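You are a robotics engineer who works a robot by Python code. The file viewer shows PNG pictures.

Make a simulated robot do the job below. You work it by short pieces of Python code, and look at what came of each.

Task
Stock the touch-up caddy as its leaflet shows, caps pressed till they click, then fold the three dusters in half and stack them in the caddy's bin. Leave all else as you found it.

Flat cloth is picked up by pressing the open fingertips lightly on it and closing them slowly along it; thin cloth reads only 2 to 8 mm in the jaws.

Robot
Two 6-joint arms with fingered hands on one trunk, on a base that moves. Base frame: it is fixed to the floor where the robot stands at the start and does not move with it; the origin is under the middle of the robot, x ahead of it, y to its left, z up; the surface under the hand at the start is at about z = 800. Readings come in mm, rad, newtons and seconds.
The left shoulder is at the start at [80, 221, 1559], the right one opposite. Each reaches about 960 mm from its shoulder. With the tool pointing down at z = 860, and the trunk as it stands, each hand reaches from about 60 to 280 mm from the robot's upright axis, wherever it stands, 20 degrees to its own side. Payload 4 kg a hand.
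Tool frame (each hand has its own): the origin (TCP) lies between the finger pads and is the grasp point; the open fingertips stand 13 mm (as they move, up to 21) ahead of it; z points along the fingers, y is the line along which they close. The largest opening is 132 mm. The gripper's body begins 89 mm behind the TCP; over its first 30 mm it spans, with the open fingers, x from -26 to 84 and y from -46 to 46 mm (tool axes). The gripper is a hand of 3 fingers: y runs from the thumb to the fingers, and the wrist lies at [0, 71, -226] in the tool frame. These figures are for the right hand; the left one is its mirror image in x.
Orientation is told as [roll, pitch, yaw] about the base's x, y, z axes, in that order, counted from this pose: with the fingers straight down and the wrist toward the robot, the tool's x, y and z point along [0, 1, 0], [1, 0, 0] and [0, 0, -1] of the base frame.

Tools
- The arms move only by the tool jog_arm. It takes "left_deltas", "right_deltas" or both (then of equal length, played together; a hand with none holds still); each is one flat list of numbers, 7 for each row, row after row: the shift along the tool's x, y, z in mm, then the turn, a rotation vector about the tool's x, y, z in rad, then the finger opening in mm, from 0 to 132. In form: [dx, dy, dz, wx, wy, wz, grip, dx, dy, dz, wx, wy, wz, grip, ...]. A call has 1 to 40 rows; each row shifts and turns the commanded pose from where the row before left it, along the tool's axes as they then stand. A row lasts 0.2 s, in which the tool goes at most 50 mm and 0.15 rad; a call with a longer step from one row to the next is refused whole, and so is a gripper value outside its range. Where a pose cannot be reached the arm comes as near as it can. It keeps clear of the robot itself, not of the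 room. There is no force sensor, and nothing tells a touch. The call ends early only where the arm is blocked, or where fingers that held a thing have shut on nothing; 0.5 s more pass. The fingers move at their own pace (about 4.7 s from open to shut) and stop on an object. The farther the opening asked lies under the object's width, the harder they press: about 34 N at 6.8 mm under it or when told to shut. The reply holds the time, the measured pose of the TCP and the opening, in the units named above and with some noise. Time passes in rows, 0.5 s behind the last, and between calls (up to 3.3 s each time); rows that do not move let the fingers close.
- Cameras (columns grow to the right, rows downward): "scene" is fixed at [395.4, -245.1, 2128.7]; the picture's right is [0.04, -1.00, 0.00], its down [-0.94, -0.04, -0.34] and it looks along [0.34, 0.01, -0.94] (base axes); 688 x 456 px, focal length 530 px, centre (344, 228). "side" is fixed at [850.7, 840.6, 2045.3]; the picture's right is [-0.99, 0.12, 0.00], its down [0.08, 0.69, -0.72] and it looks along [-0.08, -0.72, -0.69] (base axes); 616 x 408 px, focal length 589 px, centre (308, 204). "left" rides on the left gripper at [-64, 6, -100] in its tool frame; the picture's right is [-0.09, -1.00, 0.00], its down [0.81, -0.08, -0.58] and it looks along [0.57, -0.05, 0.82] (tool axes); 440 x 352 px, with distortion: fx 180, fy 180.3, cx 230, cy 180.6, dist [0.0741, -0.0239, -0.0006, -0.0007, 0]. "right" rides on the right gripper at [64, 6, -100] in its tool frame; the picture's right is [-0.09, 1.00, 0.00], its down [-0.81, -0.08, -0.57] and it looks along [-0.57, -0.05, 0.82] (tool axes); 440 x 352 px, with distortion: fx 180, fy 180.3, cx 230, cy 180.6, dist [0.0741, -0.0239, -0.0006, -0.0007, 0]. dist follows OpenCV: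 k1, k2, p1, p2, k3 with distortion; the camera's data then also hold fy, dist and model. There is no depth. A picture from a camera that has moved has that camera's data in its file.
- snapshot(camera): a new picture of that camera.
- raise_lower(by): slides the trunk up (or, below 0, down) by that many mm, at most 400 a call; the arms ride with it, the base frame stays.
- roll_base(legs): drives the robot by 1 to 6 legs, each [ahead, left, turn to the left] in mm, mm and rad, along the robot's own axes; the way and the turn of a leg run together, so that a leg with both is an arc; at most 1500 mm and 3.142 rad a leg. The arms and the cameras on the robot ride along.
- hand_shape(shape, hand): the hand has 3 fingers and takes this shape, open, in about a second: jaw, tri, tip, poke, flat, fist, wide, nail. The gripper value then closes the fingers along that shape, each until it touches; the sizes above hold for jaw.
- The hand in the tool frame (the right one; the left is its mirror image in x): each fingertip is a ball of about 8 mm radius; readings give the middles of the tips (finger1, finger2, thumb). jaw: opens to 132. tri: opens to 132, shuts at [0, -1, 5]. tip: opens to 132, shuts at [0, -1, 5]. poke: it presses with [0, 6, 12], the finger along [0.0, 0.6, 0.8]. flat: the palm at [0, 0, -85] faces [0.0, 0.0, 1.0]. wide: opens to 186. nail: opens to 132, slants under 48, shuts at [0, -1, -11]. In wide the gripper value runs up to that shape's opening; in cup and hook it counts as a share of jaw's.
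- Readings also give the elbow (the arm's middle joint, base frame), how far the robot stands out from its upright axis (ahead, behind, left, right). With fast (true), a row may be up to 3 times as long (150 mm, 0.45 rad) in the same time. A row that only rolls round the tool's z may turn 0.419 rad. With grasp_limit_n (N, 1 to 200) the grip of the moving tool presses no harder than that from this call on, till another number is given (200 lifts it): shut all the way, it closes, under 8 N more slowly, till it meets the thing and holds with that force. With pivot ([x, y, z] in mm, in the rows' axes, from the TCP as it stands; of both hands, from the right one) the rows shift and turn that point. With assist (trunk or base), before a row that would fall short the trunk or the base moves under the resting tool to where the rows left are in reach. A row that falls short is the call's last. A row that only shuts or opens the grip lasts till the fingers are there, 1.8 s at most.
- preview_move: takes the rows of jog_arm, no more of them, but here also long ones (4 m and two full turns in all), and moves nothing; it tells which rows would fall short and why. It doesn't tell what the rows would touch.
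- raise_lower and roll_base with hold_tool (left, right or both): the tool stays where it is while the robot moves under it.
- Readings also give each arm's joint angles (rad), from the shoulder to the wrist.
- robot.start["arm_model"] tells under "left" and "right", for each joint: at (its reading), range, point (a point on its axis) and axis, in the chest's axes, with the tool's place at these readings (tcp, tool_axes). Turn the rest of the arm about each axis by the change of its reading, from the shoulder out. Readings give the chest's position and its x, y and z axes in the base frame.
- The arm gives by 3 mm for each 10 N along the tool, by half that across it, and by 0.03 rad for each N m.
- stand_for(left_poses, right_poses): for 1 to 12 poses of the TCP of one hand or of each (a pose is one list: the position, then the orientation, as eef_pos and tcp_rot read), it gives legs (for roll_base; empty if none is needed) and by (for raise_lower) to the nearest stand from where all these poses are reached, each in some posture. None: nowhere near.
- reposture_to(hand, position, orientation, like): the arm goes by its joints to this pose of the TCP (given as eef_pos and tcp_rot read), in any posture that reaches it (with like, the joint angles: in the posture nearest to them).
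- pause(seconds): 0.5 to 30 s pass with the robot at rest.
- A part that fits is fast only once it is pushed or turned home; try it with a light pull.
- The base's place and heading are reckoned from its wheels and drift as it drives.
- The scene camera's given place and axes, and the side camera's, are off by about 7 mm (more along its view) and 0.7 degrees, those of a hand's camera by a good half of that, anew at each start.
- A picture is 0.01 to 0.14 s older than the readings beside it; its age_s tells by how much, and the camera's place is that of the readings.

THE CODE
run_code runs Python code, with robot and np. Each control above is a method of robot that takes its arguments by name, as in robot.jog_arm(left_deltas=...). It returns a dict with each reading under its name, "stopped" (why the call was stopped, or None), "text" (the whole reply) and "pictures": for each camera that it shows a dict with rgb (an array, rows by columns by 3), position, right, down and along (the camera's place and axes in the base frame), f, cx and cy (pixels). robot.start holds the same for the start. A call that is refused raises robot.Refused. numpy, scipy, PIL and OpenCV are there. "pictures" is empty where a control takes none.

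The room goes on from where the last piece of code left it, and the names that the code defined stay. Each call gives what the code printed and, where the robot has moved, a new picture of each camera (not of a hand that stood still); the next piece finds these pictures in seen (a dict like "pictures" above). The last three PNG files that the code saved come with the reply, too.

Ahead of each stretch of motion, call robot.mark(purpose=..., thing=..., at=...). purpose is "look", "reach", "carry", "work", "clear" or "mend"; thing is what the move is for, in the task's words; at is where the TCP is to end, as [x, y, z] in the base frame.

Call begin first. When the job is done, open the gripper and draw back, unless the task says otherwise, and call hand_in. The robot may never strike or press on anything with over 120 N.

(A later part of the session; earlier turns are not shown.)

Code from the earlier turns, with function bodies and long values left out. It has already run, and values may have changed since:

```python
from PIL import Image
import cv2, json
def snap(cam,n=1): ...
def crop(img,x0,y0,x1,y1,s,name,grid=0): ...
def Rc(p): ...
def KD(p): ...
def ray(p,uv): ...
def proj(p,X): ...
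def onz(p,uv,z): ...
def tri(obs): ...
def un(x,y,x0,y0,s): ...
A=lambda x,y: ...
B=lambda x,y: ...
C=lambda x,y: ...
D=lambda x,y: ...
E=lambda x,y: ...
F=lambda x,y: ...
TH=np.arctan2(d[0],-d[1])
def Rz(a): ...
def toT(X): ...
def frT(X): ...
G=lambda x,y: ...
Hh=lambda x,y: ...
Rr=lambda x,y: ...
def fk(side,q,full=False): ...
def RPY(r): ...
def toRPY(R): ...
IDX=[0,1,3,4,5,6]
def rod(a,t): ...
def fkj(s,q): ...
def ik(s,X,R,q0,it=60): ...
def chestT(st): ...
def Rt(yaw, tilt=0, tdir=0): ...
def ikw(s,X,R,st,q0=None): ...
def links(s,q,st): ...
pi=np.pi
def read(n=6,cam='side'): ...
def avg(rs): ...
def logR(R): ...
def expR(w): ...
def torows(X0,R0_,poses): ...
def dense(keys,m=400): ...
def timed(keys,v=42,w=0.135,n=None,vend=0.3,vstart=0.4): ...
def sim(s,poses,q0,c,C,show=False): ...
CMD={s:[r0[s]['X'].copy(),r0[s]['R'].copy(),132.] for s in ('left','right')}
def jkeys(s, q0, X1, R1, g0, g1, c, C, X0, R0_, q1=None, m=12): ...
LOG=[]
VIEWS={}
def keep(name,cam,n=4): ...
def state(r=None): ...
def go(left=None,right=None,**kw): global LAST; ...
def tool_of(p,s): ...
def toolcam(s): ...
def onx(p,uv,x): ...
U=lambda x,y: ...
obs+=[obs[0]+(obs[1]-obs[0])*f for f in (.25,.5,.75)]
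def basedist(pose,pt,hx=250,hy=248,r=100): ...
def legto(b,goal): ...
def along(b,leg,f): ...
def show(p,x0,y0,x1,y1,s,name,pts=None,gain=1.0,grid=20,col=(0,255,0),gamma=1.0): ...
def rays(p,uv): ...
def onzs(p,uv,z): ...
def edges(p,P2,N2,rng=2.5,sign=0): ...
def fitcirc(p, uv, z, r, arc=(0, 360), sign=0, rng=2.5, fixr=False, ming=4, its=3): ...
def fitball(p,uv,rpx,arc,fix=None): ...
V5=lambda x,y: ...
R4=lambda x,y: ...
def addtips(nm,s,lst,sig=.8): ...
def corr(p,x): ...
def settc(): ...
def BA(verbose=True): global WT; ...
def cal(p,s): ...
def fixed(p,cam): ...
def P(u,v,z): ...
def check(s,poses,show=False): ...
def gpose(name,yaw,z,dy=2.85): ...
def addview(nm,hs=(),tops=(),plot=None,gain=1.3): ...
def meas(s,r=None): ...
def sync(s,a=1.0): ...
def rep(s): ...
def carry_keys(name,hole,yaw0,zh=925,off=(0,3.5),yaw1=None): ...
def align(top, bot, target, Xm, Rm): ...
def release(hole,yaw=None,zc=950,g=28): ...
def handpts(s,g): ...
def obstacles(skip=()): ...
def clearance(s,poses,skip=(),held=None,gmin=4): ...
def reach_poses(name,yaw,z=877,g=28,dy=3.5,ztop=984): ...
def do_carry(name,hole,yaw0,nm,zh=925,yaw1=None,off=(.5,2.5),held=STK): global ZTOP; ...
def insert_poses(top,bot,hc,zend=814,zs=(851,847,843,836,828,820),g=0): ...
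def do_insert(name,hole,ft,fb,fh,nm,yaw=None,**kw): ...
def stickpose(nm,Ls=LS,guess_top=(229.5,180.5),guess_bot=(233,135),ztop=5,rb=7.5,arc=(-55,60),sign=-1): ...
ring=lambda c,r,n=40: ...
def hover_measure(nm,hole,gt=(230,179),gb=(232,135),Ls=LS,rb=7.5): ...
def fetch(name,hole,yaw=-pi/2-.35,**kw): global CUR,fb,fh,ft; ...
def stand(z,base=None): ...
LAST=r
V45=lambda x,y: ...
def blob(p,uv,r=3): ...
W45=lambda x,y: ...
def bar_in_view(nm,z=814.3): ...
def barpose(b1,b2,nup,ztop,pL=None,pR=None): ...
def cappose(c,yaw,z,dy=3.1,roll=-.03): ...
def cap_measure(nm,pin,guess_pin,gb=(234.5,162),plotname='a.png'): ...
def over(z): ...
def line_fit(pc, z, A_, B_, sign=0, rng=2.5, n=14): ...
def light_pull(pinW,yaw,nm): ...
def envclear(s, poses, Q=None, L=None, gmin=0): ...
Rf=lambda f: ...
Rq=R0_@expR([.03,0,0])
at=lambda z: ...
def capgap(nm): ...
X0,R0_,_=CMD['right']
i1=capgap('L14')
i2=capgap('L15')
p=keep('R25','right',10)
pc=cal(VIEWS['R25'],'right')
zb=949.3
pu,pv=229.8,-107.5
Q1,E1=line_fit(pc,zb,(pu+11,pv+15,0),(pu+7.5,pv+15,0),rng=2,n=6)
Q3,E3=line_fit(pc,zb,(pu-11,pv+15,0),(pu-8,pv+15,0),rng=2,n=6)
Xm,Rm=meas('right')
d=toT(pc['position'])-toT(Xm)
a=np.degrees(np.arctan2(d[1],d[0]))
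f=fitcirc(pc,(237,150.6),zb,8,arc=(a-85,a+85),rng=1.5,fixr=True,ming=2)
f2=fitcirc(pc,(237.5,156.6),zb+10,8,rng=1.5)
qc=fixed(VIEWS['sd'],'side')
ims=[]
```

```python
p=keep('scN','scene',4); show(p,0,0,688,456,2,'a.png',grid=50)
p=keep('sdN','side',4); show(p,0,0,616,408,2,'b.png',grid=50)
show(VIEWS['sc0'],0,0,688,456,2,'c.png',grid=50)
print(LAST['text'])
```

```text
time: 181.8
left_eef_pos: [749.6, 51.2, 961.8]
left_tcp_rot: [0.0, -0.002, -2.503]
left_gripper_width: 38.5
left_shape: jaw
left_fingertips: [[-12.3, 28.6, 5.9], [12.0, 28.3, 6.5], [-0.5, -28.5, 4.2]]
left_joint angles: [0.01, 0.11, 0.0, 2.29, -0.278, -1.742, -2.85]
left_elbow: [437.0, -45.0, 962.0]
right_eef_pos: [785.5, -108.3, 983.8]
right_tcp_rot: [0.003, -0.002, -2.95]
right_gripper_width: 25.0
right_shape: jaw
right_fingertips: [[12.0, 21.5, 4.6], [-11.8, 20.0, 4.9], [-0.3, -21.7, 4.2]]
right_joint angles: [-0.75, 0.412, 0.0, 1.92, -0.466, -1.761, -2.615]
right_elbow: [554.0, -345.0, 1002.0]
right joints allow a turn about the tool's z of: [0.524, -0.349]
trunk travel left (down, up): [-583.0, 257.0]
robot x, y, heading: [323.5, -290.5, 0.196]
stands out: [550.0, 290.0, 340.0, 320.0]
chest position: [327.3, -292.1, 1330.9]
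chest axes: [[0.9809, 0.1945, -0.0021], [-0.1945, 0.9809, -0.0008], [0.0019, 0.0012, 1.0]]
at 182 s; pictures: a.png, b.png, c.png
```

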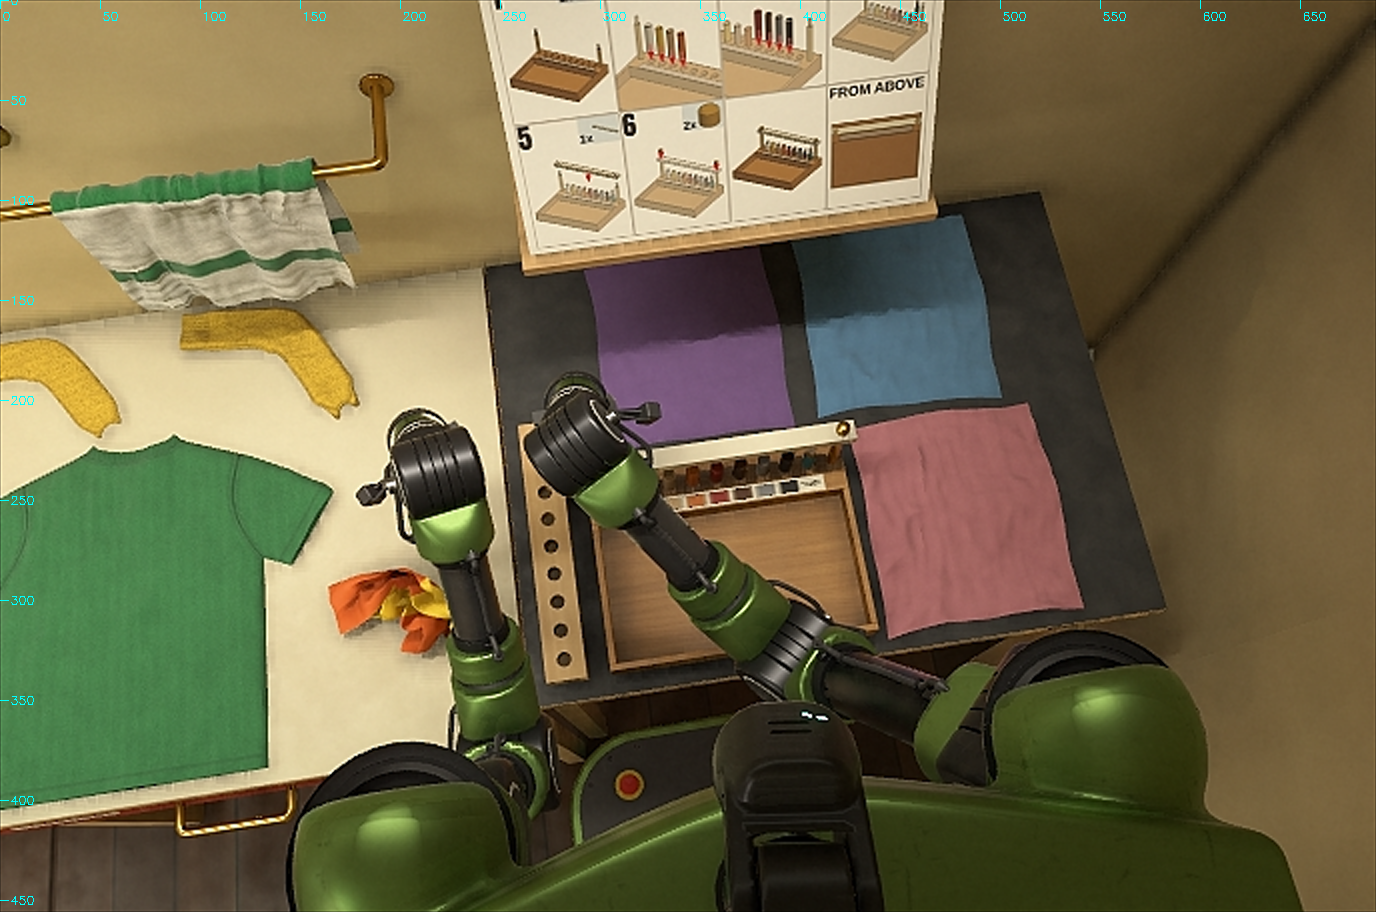

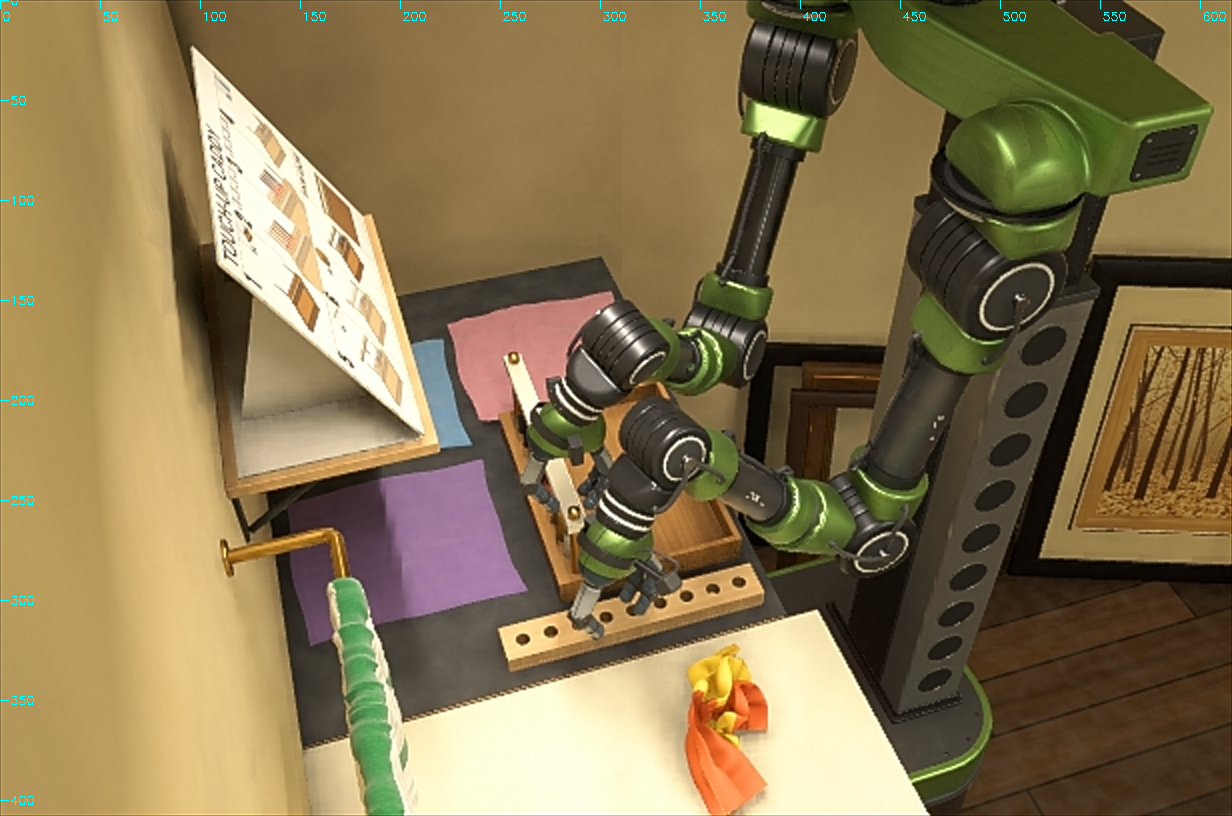

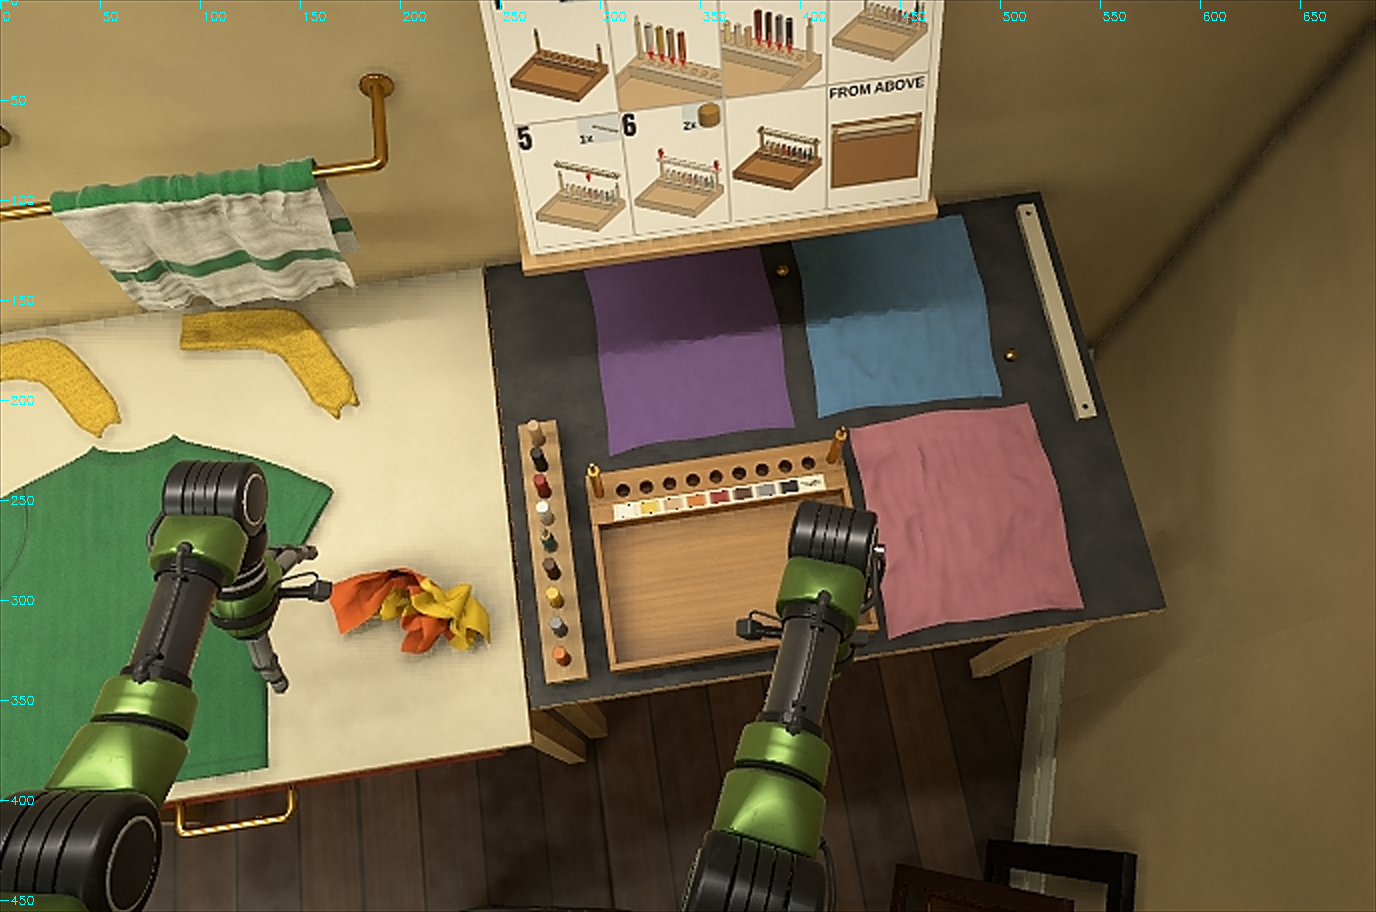

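```python
print(CMD['right'][0], toT(CMD['right'][0]), WT)
for r in LOG[-8:]:
    print(r['time'],toT(np.array(r['right_eef_pos'])).round(1),r['right_gripper_width'])
```

```text
[ 784.816 -109.493  984.   ] [ 232.423 -108.031  984.   ] {'barh1': array([ 555.475, -765.043,  814.271]), 'barh2': array([ 255.623, -762.704,  814.257]), 'black': array([282.782, -37.141, 881.792]), 'bluFL': array([ 299.365, -408.83 ,  803.843]), 'bluFR': array([ 290.356, -660.164,  804.342]), 'brown': array([139.336, -36.106, 881.847]), 'brush': array([174.607, -36.317, 903.403]), 'cadFL': array([  5.192, -90.048, 840.346]), 'cap1': array([ 524.627, -402.173,  807.349]), 'cap2': array([ 347.454, -686.829,  807.34 ]), 'grey': array([ 67.245, -35.701, 881.838]), 'orange': array([ 31.446, -35.553, 881.837]), 'pinL': array([ 228.574, -106.681,  956.643]), 'pinR': array([ 226.872, -406.526,  956.625]), 'pinkBR': array([ 276.624, -692.624,  803.975]), 'pinkFR': array([  -6.003, -689.181,  803.833]), 'purFL': array([ 290.702, -124.818,  803.459]), 'purFR': array([ 291.949, -375.937,  803.312]), 'red': array([247.256, -37.081, 881.789]), 'shL': array([ 228.574, -106.679,  935.455]), 'shR': array([ 226.872, -406.529,  935.481]), 'shelfFLtop': array([ 380.745,  -71.55 , 1159.129]), 'shelfFRtop': array([ 379.316, -510.59 , 1162.263]), 'tabFR': array([ -21.602, -791.796,  803.541]), 'tan': array([318.765, -37.19 , 881.918]), 'white': array([210.8 , -36.1 , 881.84]), 'yellow': array([103.36 , -35.916, 881.863]), 'h1': array([ 228.438, -136.649,  842.649]), 'h2': array([ 228.263, -166.632,  842.649]), 'h3': array([ 228.089, -196.614,  842.649]), 'h4': array([ 227.914, -226.597,  842.649]), 'h5': array([ 227.739, -256.58 ,  842.649]), 'h6': array([ 227.564, -286.562,  842.649]), 'h7': array([ 227.389, -316.545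,  842.649]), 'h8': array([ 227.214, -346.528,  842.649]), 'h9': array([ 227.039, -376.51 ,  842.649])}
164.3 [ 230.8 -408.1  985. ] 26.4
167.3 [ 526.9 -404.4  815. ] 26.8
168.7 [ 527.6 -404.4  815.1] 5.9
172.7 [ 226.2 -106.9  989.2] 4.2
174.7 [ 231.6 -106.5  965.7] 4.2
179.4 [ 233.9 -106.9  970.7] 0.0
180.3 [ 233.6 -106.8  969.7] 0.0
181.8 [ 233.3 -107.   983.8] 25.0
at 182 s; pictures: none, as the robot has not moved
```

```python
robot.mark(purpose='work',thing='left cap (light pull to check it)',at=[float(v) for v in frT((231.5,-107.4,967))])
light_pull(frT((229.9,-107.4,0)),pi,'Rp2')
```

```text
right at [ 232.9 -106.8  963.8] err [ 0.8  0.6 -0.5] rot [-0.     0.    -0.001] w 5.2 tips [[12.4, 13.1, 5.6], [-11.5, 12.4, 6.2], [0.0, -10.5, 4.7]] t 184.1 chest z 1330.9
right at [ 233.1 -106.9  965.3] err [ 1.   0.5 -2. ] rot [-0.     0.    -0.001] w 4.5 tips [[12.4, 13.1, 5.6], [-11.8, 13.3, 5.2], [0.0, -10.5, 4.7]] t 184.9 chest z 1330.8
TCP rose 1.5
at 185 s; pictures: scene, right, side, a.png
```

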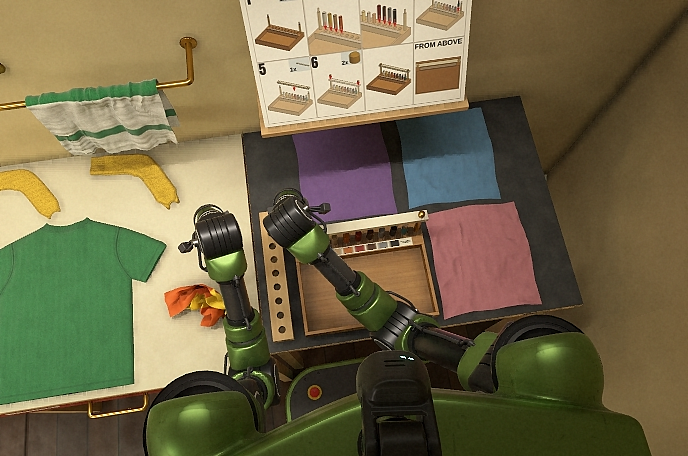

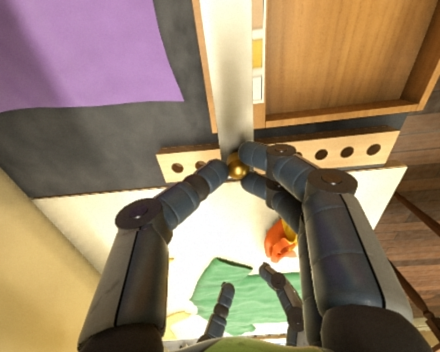

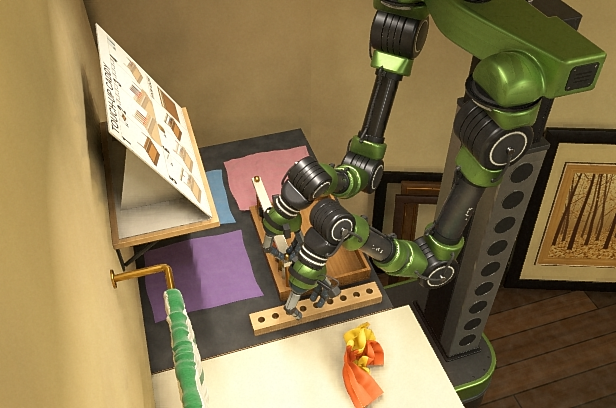

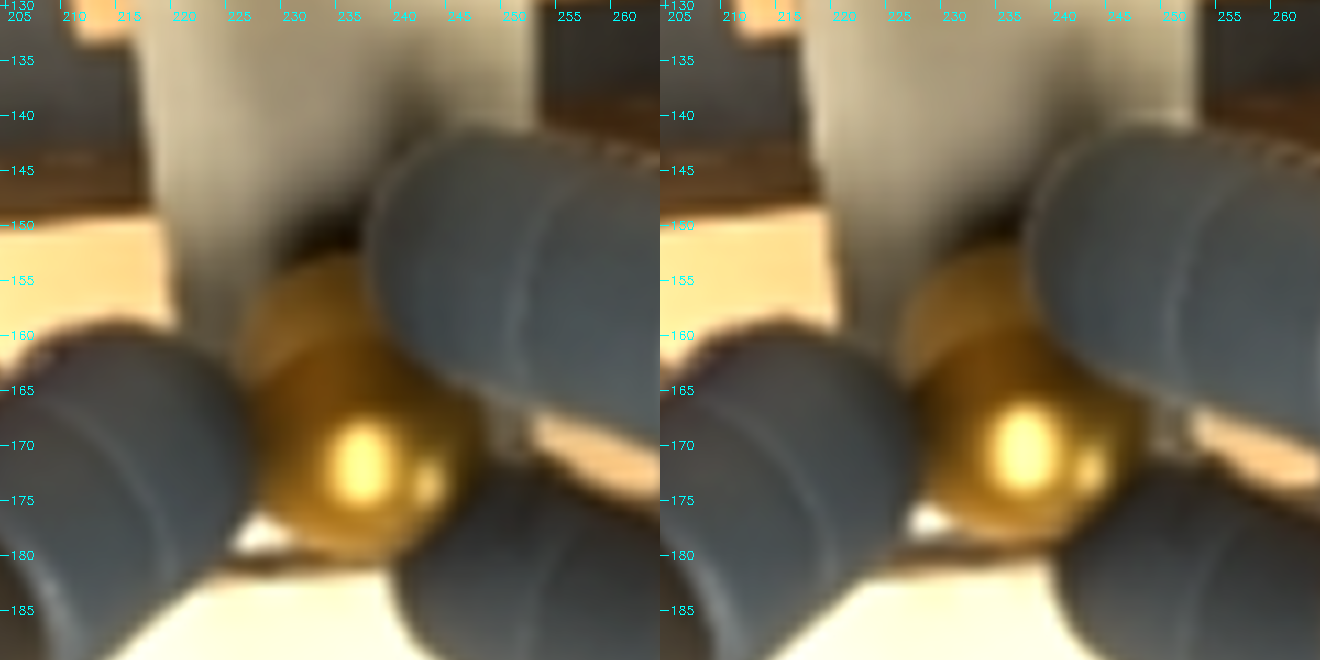

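```python
def rect(p,u0,u1,v0,v1,z,s=1.5,gain=1.3):
    # plan view in the table frame: up = +u, left = +v
    us=np.arange(u1,u0,-1/s); vs=np.arange(v1,v0,-1/s); U,V=np.meshgrid(us,vs,indexing='ij')
    Wp=(np.c_[U.ravel(),V.ravel(),0*U.ravel()]@Rz(TH).T)+frT((0,0,z)); px=proj(p,Wp).astype(np.float32)
    im=cv2.remap(np.clip(p['rgb'].astype(np.float32)*gain,0,255),px[:,0].reshape(U.shape),px[:,1].reshape(U.shape),cv2.INTER_CUBIC); im=np.ascontiguousarray(np.clip(im,0,255).astype(np.uint8))
    for u in range(int(np.ceil(u0/50))*50,int(u1),50):
        y=int(round((u1-u)*s)); cv2.putText(im,str(u),(2,y+4),0,.4,(0,255,255),1)
        for v in range(int(np.ceil(v0/50))*50,int(v1),50): cv2.circle(im,(int(round((v1-v)*s)),y),1,(0,255,255),-1)
    for v in range(int(np.ceil(v0/50))*50,int(v1),50): cv2.putText(im,str(v),(int(round((v1-v)*s))-16,12),0,.4,(0,255,255),1)
    return im
scF=fixed(VIEWS['sc0'],'scene'); sdF=fixed(VIEWS['sdN'],'side')
Image.fromarray(rect(scF,-50,620,-820,-50,803.5)).save('a.png')
Image.fromarray(rect(sdF,-50,620,-820,-50,803.5)).save('b.png')
Image.fromarray(rect(cal(VIEWS['R25'],'right'),200,620,-720,-50,803.5)).save('c.png')
```

```text
at 185 s; pictures: a.png, b.png, c.png
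```

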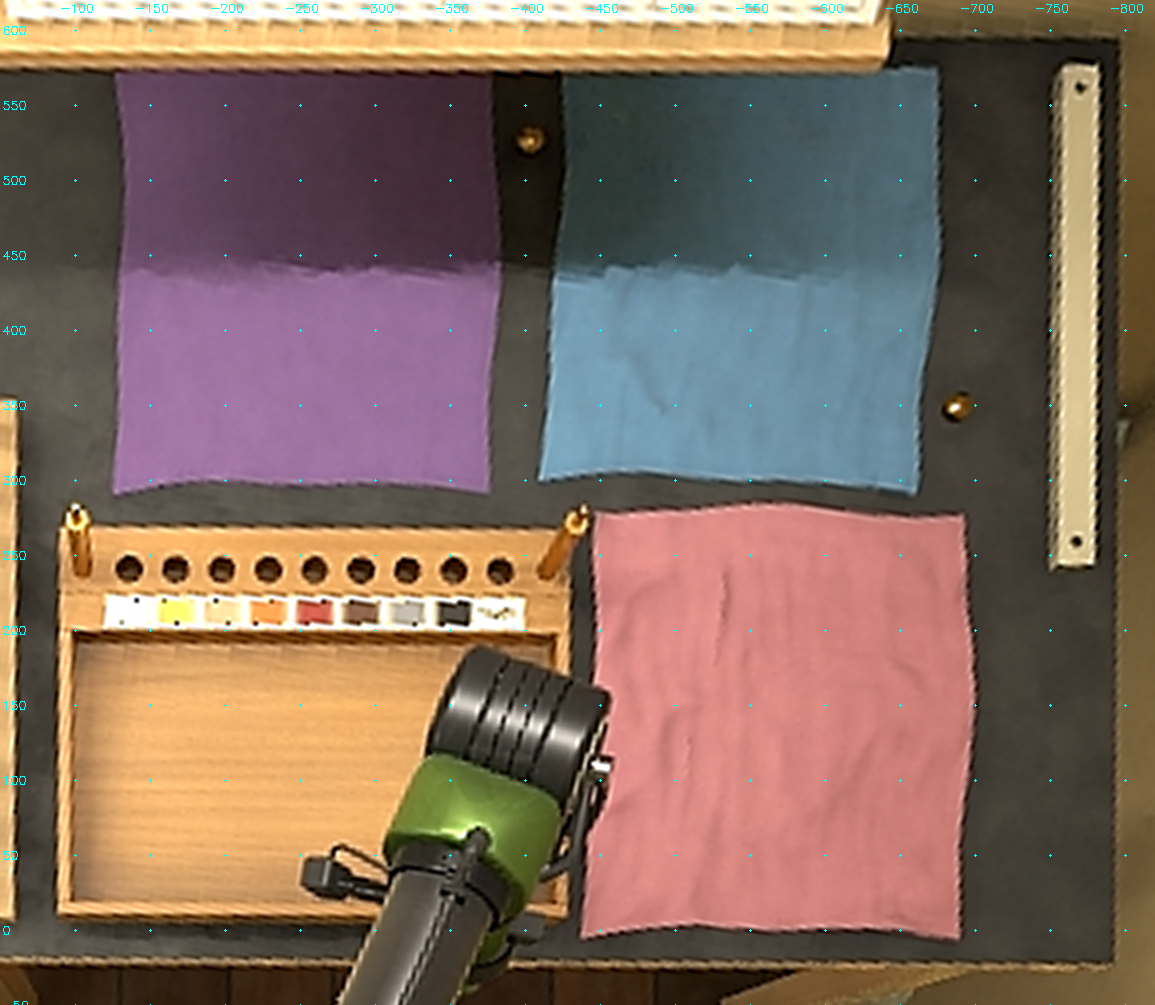

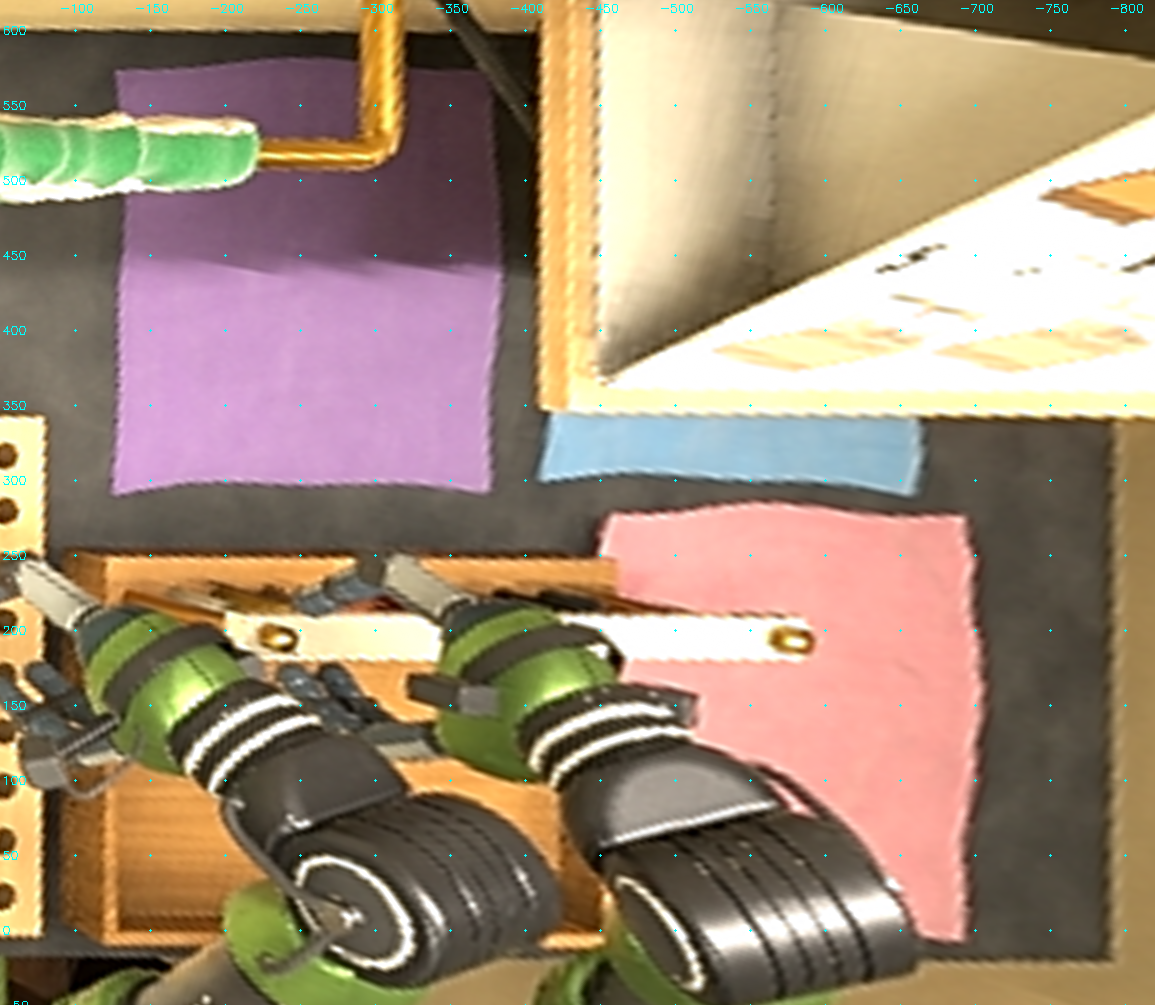

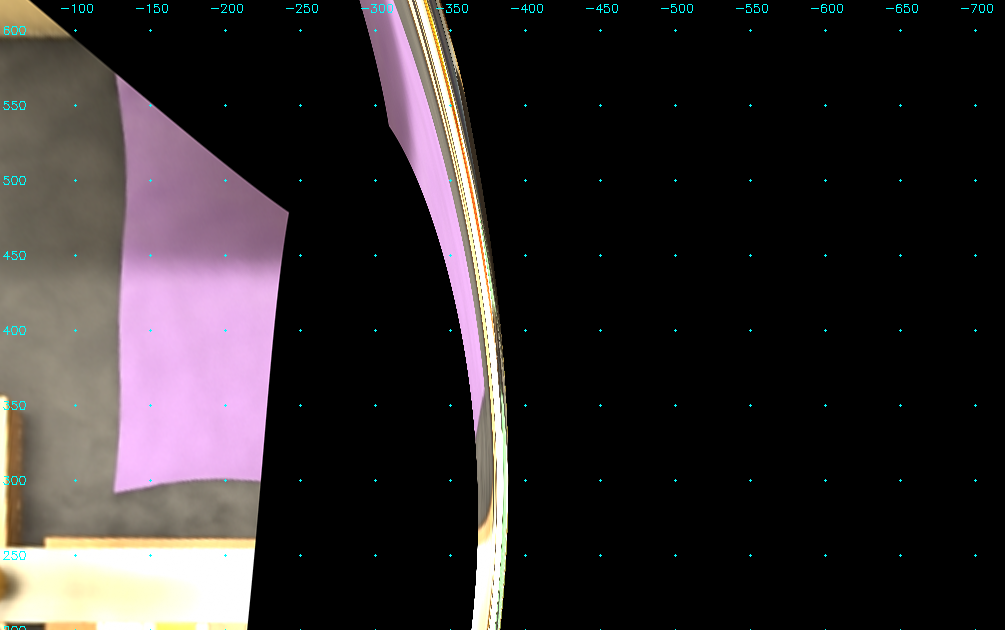

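```python
st_=state(); print(st_['base'],st_['chest'])
print({k:toT(np.r_[v,0])[:2].round(0).tolist() for k,v in obs.items()} if isinstance(obs,dict) else [toT(np.r_[v,0])[:2].round(0).tolist() for v in obs])
def bclear(b):
    it=obs.values() if isinstance(obs,dict) else obs
    return np.array([basedist(np.array(b),np.array(v),245,242,105) for v in it])
print(bclear(st_['base']).round(0))
def baseT(u,v,h): return np.r_[frT((u,v,0))[:2],TH+h]
print(toT(np.r_[st_['base'][:2],0]))
np.set_printoptions(linewidth=200,suppress=True)
for z in (1331,1400,1450,1480):
    for nm,s,pt,yaw,tilt in [('purL','left',(435,-156,815),-pi,0),('purR','right',(433,-358,815),pi,0),('upL','left',(340,-156,1105),-pi,0),('upR','right',(340,-358,1105),pi,0),
                        ('ovL','left',(165,-156,1105),-pi,0),('ovR','right',(165,-358,1105),pi,0),('tdL','left',(170,-156,940),-pi,.2),('tdR','right',(170,-358,940),pi,.2),('endL','left',(55,-156,838),-pi,.35),('endR','right',(55,-358,838),pi,.35)]:
        sols=ikw(s,frT(pt),Rt(yaw,tilt,0),stand(z))
        print(z,nm,[(q[IDX].round(2).tolist(),toT(links(s,q,stand(z))[3]).round(0).tolist()) for q in sols if q[5]<0])
```

```text
[ 323.6   -290.5      0.196] [ 327.6 -291.9 1330.8]
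[[-306.0, -525.0], [-561.0, -423.0], [-30.0, 57.0], [-25.0, 29.0], [8.0, 8.0], [17.0, -18.0], [40.0, -751.0], [-617.0, -419.0], [-456.0, -478.0], [-302.0, -537.0], [-281.0, -546.0], [33.0, -37.0], [-9.0, 12.0], [-370.0, -499.0], [-434.0, -474.0], [-497.0, -449.0]]
[ 85.  83.  40.  22.  36.  34. 340. 132.  51.  98. 107.  45.  23.  60.  40.  48.]
[-254.931 -197.308    0.   ]
1331 purL [([-0.33, 0.54, 1.18, -0.24, -1.06, -2.77], [38.0, -46.0, 1028.0])]
1331 purR []
1331 upL [([-0.39, 0.68, 1.89, -0.26, -1.91, -2.93], [70.0, -75.0, 1062.0])]
1331 upR []
1331 ovL []
1331 ovR []
1331 tdL [([-0.67, -0.07, 2.35, -0.5, -1.51, -2.65], [-167.0, 19.0, 952.0])]
1331 tdR [([-0.24, -0.23, 2.5, -0.2, -1.39, -2.95], [-221.0, -428.0, 955.0])]
1331 endL [([-1.13, -0.48, 2.3, -0.93, -1.33, -2.02], [-236.0, 152.0, 979.0])]
1331 endR [([-0.6, -0.79, 2.44, -0.72, -0.83, -2.27], [-373.0, -552.0, 1038.0])]
1400 purL [([-0.33, 0.56, 0.95, -0.27, -0.85, -2.71], [43.0, -48.0, 1100.0])]
1400 purR [([-0.11, 0.45, 1.12, -0.09, -0.88, -3.0], [22.0, -395.0, 1078.0])]
1400 upL [([-0.39, 0.55, 1.88, -0.25, -1.76, -2.89], [35.0, -60.0, 1098.0])]
1400 upR []
1400 ovL []
1400 ovR []
1400 tdL [([-0.67, -0.17, 2.22, -0.52, -1.31, -2.54], [-196.0, 42.0, 1022.0])]
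1400 tdR [([-0.25, -0.33, 2.36, -0.21, -1.15, -2.9], [-258.0, -438.0, 1031.0])]
1400 endL [([-1.13, -0.49, 2.1, -0.99, -1.21, -1.84], [-237.0, 154.0, 1049.0])]
1400 endR [([-0.6, -0.77, 2.22, -0.86, -0.7, -2.08], [-366.0, -548.0, 1101.0])]
1450 purL [([-0.33, 0.62, 0.69, -0.34, -0.67, -2.62], [60.0, -54.0, 1166.0])]
1450 purR [([-0.11, 0.49, 0.92, -0.11, -0.71, -2.98], [33.0, -394.0, 1135.0])]
1450 upL [([-0.39, 0.46, 1.84, -0.24, -1.64, -2.86], [11.0, -50.0, 1130.0])]
1450 upR []
1450 ovL [([-0.59, 0.13, 2.35, -0.38, -1.86, -2.78], [-103.0, -23.0, 1081.0])]
1450 ovR []
1450 tdL [([-0.67, -0.21, 2.11, -0.55, -1.18, -2.46], [-209.0, 51.0, 1073.0])]
1450 tdR [([-0.25, -0.37, 2.23, -0.23, -0.99, -2.86], [-272.0, -441.0, 1085.0])]
1450 endL [([-1.13, -0.47, 1.94, -1.03, -1.14, -1.72], [-234.0, 148.0, 1096.0])]
1450 endR [([-0.6, -0.73, 2.06, -0.99, -0.63, -1.92], [-356.0, -542.0, 1142.0])]
1480 purL [([-0.33, 0.74, 0.37, -0.46, -0.48, -2.48], [90.0, -64.0, 1226.0])]
1480 purR [([-0.11, 0.53, 0.75, -0.12, -0.59, -2.95], [47.0, -392.0, 1175.0])]
1480 upL [([-0.39, 0.42, 1.81, -0.24, -1.57, -2.84], [-2.0, -45.0, 1151.0])]
1480 upR []
1480 ovL [([-0.59, 0.07, 2.32, -0.37, -1.77, -2.74], [-122.0, -10.0, 1107.0])]
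1480 ovR [([-0.21, -0.05, 2.46, -0.14, -1.72, -3.0], [-157.0, -413.0, 1102.0])]
1480 tdL [([-0.67, -0.23, 2.03, -0.57, -1.1, -2.4], [-213.0, 55.0, 1104.0])]
1480 tdR [([-0.25, -0.38, 2.15, -0.25, -0.9, -2.83], [-276.0, -442.0, 1116.0])]
1480 endL [([-1.13, -0.45, 1.84, -1.07, -1.1, -1.64], [-231.0, 142.0, 1123.0])]
1480 endR [([-0.6, -0.7, 1.96, -1.08, -0.59, -1.81], [-348.0, -536.0, 1165.0])]
at 185 s; pictures: none, as the robot has not moved
```

```python
show(VIEWS['sc0'],420,280,620,456,5,'a.png',gain=1.8,grid=10)
show(VIEWS['sd0'],280,0,616,330,3,'b.png',gain=1.3,grid=20)
show(VIEWS['sc0'],480,0,688,330,3,'c.png',gain=1.8,grid=20)
```

```text
at 185 s; pictures: a.png, b.png, c.png
```

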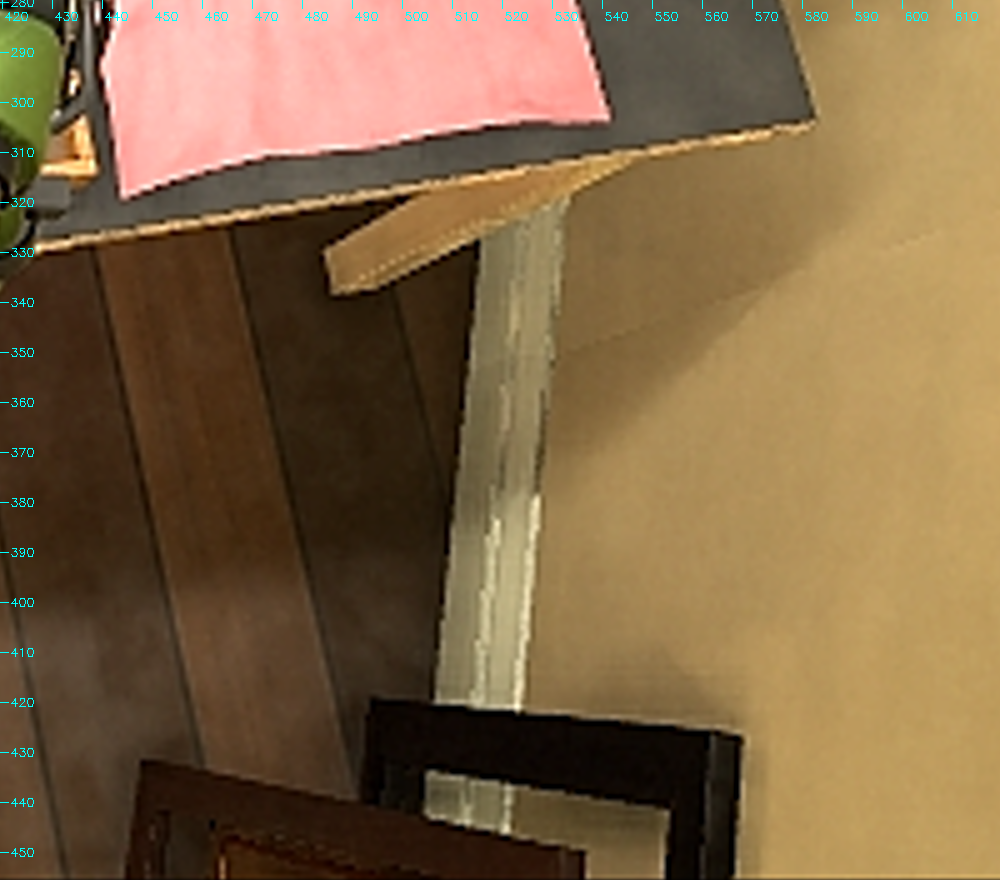

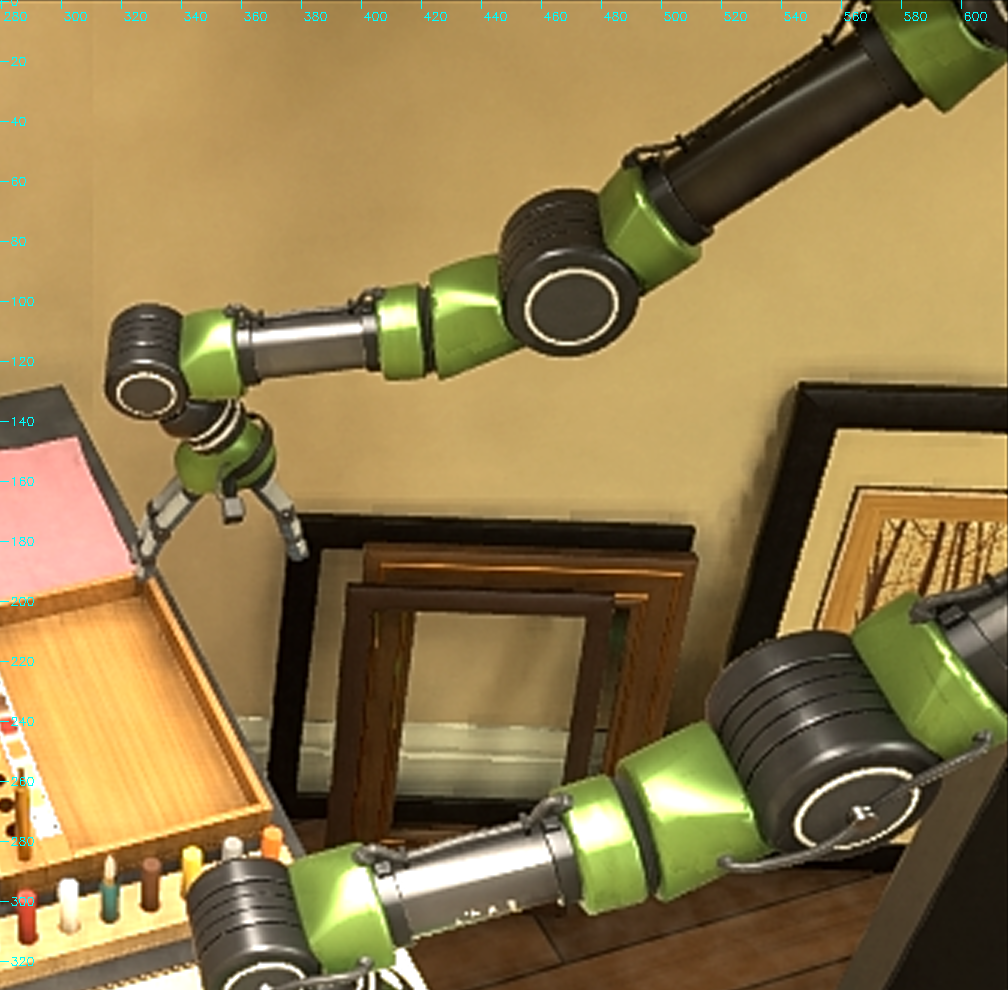

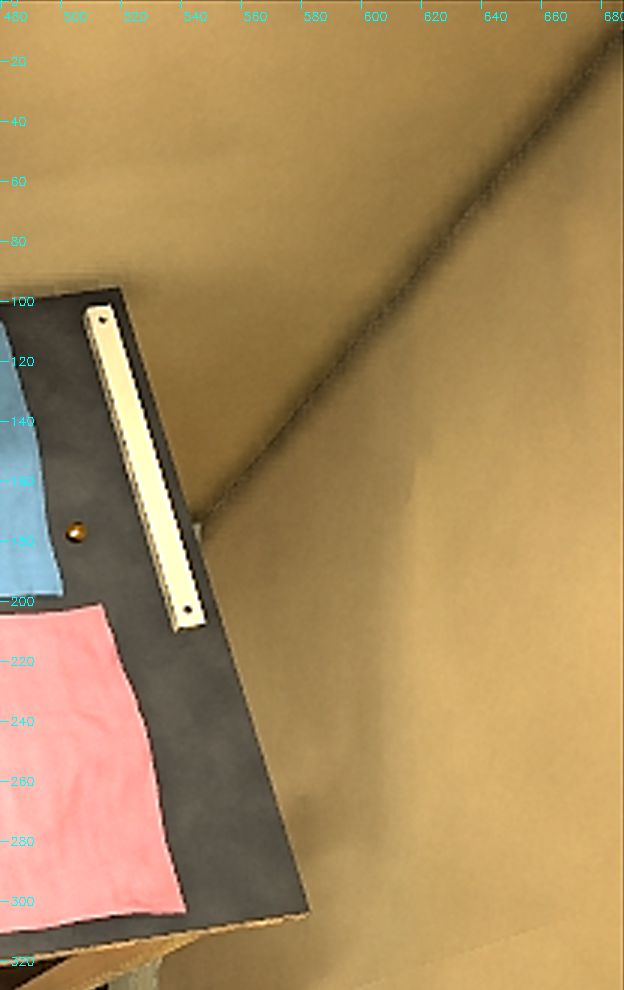

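```python
pw=[toT(onz(scF,uv,0))[:2] for uv in [(515.5,330),(511,375),(506.5,418)]]; print(np.round(pw))
for z in (100,130,150): print(z,[toT(onz(scF,uv,z))[:2].round(0).tolist() for uv in [(533,322),(528,375),(524,420)]])
d=pw[0]-pw[2]; d/=np.linalg.norm(d); WN=np.array([-d[1],d[0]]); W0_=pw[2]; print('dir',d,np.arctan2(d[1],d[0]),'normal',WN)
walld=lambda uv:(np.array(uv)[...,:2]-W0_)@WN
print(walld((-356,-542)),walld((-177,-418)),walld((-21,-795)),walld((-255,-197)))
```

```text
[[  14. -879.]
 [-152. -816.]
 [-302. -759.]]
100 [[23.0, -919.0], [-163.0, -848.0], [-313.0, -791.0]]
130 [[20.0, -908.0], [-163.0, -837.0], [-311.0, -782.0]]
150 [[18.0, -901.0], [-164.0, -831.0], [-309.0, -775.0]]
dir [ 0.934 -0.357] -0.3653296340247982 normal [0.357 0.934]
182.9106721149421 362.67645977574114 66.28830203355804 541.2257351998104
at 185 s; pictures: none, as the robot has not moved
```

```python
T=[]
for r in LOG:
    for s in ('left','right'):
        if r.get(s+'_shape')=='jaw':
            t=np.array(r[s+'_fingertips']); T.append((r[s+'_gripper_width'],t[:2,1].mean(),t[:2,2].mean(),t[2,1],t[2,2],s=='left'))
T=np.array(T)
for lo,hi in [(-1,2),(2,8),(8,15),(15,22),(22,30),(30,36),(36,44),(44,55),(55,70),(70,100),(100,140)]:
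    m=(T[:,0]>lo)&(T[:,0]<=hi)
    if m.any(): print(lo,hi,m.sum(),np.median(T[m],0).round(1))
for r in LOG:
    for s in ('left','right'):
        X=toT(np.array(r[s+'_eef_pos']))
        if X[2]<822: print(r['time'],s,X.round(1),r[s+'_gripper_width'],r[s+'_fingertips'],r[s+'_tcp_rot'])
show(VIEWS['sdN'],130,220,290,340,7,'a.png',gain=1.2)
```

```text
-1 2 4 [ 0.   1.   3.1 -2.6  0.8  0. ]
2 8 34 [  5.9  10.6   5.2 -11.    3.9   1. ]
8 15 5 [  8.6  11.1   4.7 -11.4   3.4   1. ]
15 22 5 [ 20.5  16.8   5.6 -19.8   4.    0. ]
22 30 14 [ 27.6  21.9   5.1 -22.6   4.2   1. ]
30 36 3 [ 34.2  25.3   5.4 -25.3   3.9   0. ]
36 44 29 [ 38.5  28.4   6.2 -28.5   4.2   1. ]
44 55 2 [ 50.   32.9   4.9 -34.    4.8   0. ]
55 70 38 [ 59.1  38.7   6.4 -38.5   4.5   0. ]
125.2 right [ 405.2 -764.3  816.1] 0.0 [[12.3, 6.4, 4.9], [-12.4, 6.8, 4.7], [0.0, -2.2, 1.9]] [0.0, -0.033, 1.758]
127.8 right [ 351.  -729.2  814.9] 35.5 [[11.3, 26.0, 5.9], [-11.7, 25.9, 5.5], [0.2, -27.2, 3.6]] [-0.002, -0.023, 1.777]
129.2 right [ 351.2 -729.3  815.1] 20.7 [[12.7, 16.5, 5.7], [-11.8, 17.2, 5.5], [-0.3, -19.8, 4.0]] [0.0, -0.023, 1.777]
143.6 right [ 349.2 -690.3  815.4] 26.9 [[11.5, 21.3, 4.9], [-11.7, 21.2, 5.2], [-0.3, -21.8, 4.1]] [0.004, -0.03, 2.492]
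145.0 right [ 350.3 -690.3  815.3] 6.8 [[11.2, 10.5, 5.4], [-12.4, 11.2, 4.9], [0.2, -13.5, 3.9]] [0.004, -0.026, 2.492]
167.3 right [ 526.9 -404.4  815. ] 26.8 [[11.3, 21.0, 5.4], [-12.1, 20.2, 5.1], [0.2, -21.7, 3.8]] [0.002, -0.03, 2.786]
168.7 right [ 527.6 -404.4  815.1] 5.9 [[11.8, 10.5, 5.3], [-11.1, 10.0, 5.2], [0.0, -13.1, 3.3]] [0.002, -0.026, 2.786]
at 185 s; pictures: a.png
```

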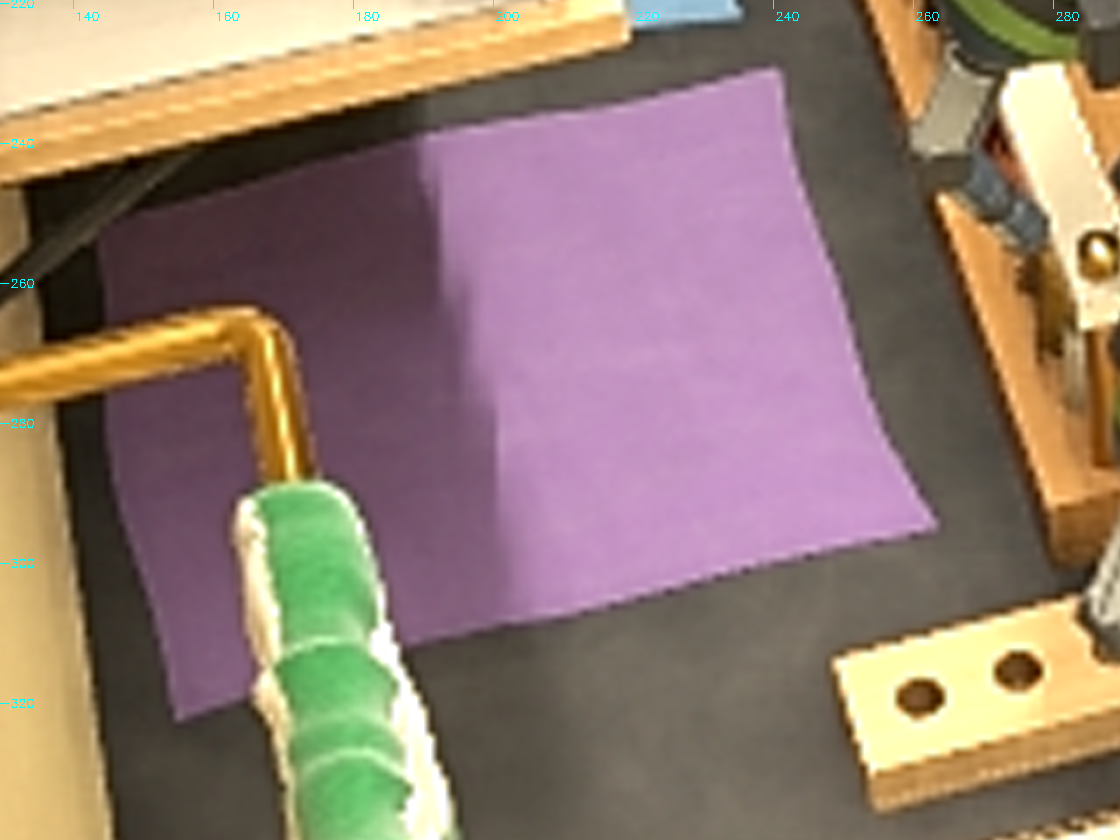

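```python
LV=expR([-.03,0,0])
def K(u,v,z,yaw,g,tilt=0,lean=0): return (frT((u,v,z)),rod(Rz(TH)[:,0],lean)@Rt(yaw,tilt,0)@LV,g)
def armpts(s,pose,l):
    X,R,g=pose; H=np.vstack([handpts(s,g),[[0,6,-138,50],[0,32,-180,45]]])
    return np.vstack([toT(H[:,:3]@R.T+X),l[5],np.linspace(l[5],l[3],8)[1:]]),np.r_[H[:,3],58,np.linspace(38,45,6),66]
def mutual(pl,pr,Ll,Lr):
    n=max(len(pl),len(pr)); out=[]
    for i in range(n):
        a,ra=armpts('left',pl[min(i,len(pl)-1)],Ll[min(i,len(pl)-1)]); b,rb=armpts('right',pr[min(i,len(pr)-1)],Lr[min(i,len(pr)-1)])
        out.append((np.linalg.norm(a[:,None]-b[None],axis=2)-ra[:,None]-rb[None]).min())
    print('mutual',np.round(out)); return min(out)
BOX={'shelf':((380,-512,1140),(600,-70,1162)),'leaflet':((393,-505,1160),(600,-80,1200)),'wall':((597,-2000,0),(900,2000,3000)),'bar':((215,-423,935),(241,-91,950)),'capL':((220,-116,935),(238,-98,962)),'capR':((218,-416,935),(236,-398,962)),
     'block':((192,-423,800),(256,-91,843)),'sticks':((220,-415,800),(236,-98,936)),'front':((5,-423,800),(13,-91,843)),'sideL':((5,-99,800),(256,-91,843)),'sideR':((5,-423,800),(256,-415,843)),'rack':((5,-62,800),(345,-10,826)),'ltable':((-30,5,700),(597,900,835))}
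def env2(s,poses,L,lim=40):
    best={}
    for i,(pz,l) in enumerate(zip(poses,L)):
        Pw,rad=armpts(s,pz,l)
        for k,(lo,hi) in BOX.items():
            q=np.maximum(np.array(lo)-Pw,Pw-np.array(hi)); d=(np.linalg.norm(np.maximum(q,0),axis=1)+np.minimum(q.max(1),0)-rad); j=d.argmin()
            if d[j]<best.get(k,(1e9,))[0]: best[k]=(d[j],i,'hand' if j<len(d)-10 else 'arm')
    print(' env',{k:(round(float(v[0])),v[1],v[2]) for k,v in best.items() if v[0]<lim})
def test2(pl,pr,dz=0,q=None):
    st_=state(); o={}
    for s,p_ in (('left',pl),('right',pr)):
        Q,L=sim(s,p_,st_[s]['q'] if q is None else q[s],st_['chest']+[0,0,dz],st_['C']); env2(s,p_,L); o[s]=(Q,L)
    mutual(pl,pr,o['left'][1],o['right'][1]); return {s:o[s][0][-1] for s in o}
G0=48
c=CMD['right']; Xc=toT(c[0])
kr=[(c[0],c[1],26),K(Xc[0]+1,Xc[1],985,pi,30),K(275,-165,992,pi-.03,40),K(330,-300,945,pi-.1,G0),K(352,-346,858,pi-.12,G0),K(395,-352,832,pi-.1,G0),K(428,-353,826,pi-.1,G0),K(433,-353,820,pi-.1,G0)]
pr=[(c[0],c[1],26)]+timed(kr,v=40)
c=CMD['left']
kl=[tuple(c),K(290,30,950,-pi+.3,44),K(335,-60,900,-pi+.1,G0),K(358,-130,850,-pi,G0),K(398,-153,832,-pi,G0),K(430,-157,826,-pi,G0),K(435,-157,820,-pi,G0)]
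pl=[tuple(c)]*3+timed(kl,n=len(pr)-3)
qq=test2(pl,pr)
pv=robot.preview_move(left_deltas=torows(*CMD['left'][:2],pl),right_deltas=torows(*CMD['right'][:2],pr)); print(pv['text'])
```

```text
left n 14 err 0.0 maxdq 0.16 qmin [-0.33  0.12  1.15 -0.28 -1.74 -2.91] qmax [ 0.    0.56  2.28 -0.18 -1.09 -2.79] elbow zmin 963 wrist umax 371
 env {'shelf': (29, 12, 'arm'), 'bar': (36, 7, 'hand'), 'capL': (39, 13, 'arm')}
right n 14 err 0.0 maxdq 0.15 qmin [-0.73  0.29  1.29 -0.44 -1.78 -2.89] qmax [-0.13  0.48  1.92 -0.16 -1.12 -2.6 ] elbow zmin 983 wrist umax 369
 env {'shelf': (24, 6, 'arm'), 'bar': (6, 0, 'hand'), 'capL': (2, 0, 'hand'), 'capR': (38, 13, 'arm'), 'sticks': (21, 0, 'hand')}
mutual [ 16.  21.  49.  79. 103. 117. 123. 124. 115. 102.  86.  77.  74.  74.]
every row is in reach
left fingertips at the last pose, as now bent (base frame): [[963.0, -113.0, 814.0], [968.0, -137.0, 814.0], [1021.0, -114.0, 814.0]]
right fingertips at the last pose, as now bent (base frame): [[1018.0, -324.0, 814.0], [1015.0, -300.0, 814.0], [1041.0, -310.0, 816.0]]
at 185 s; pictures: scene, side
```

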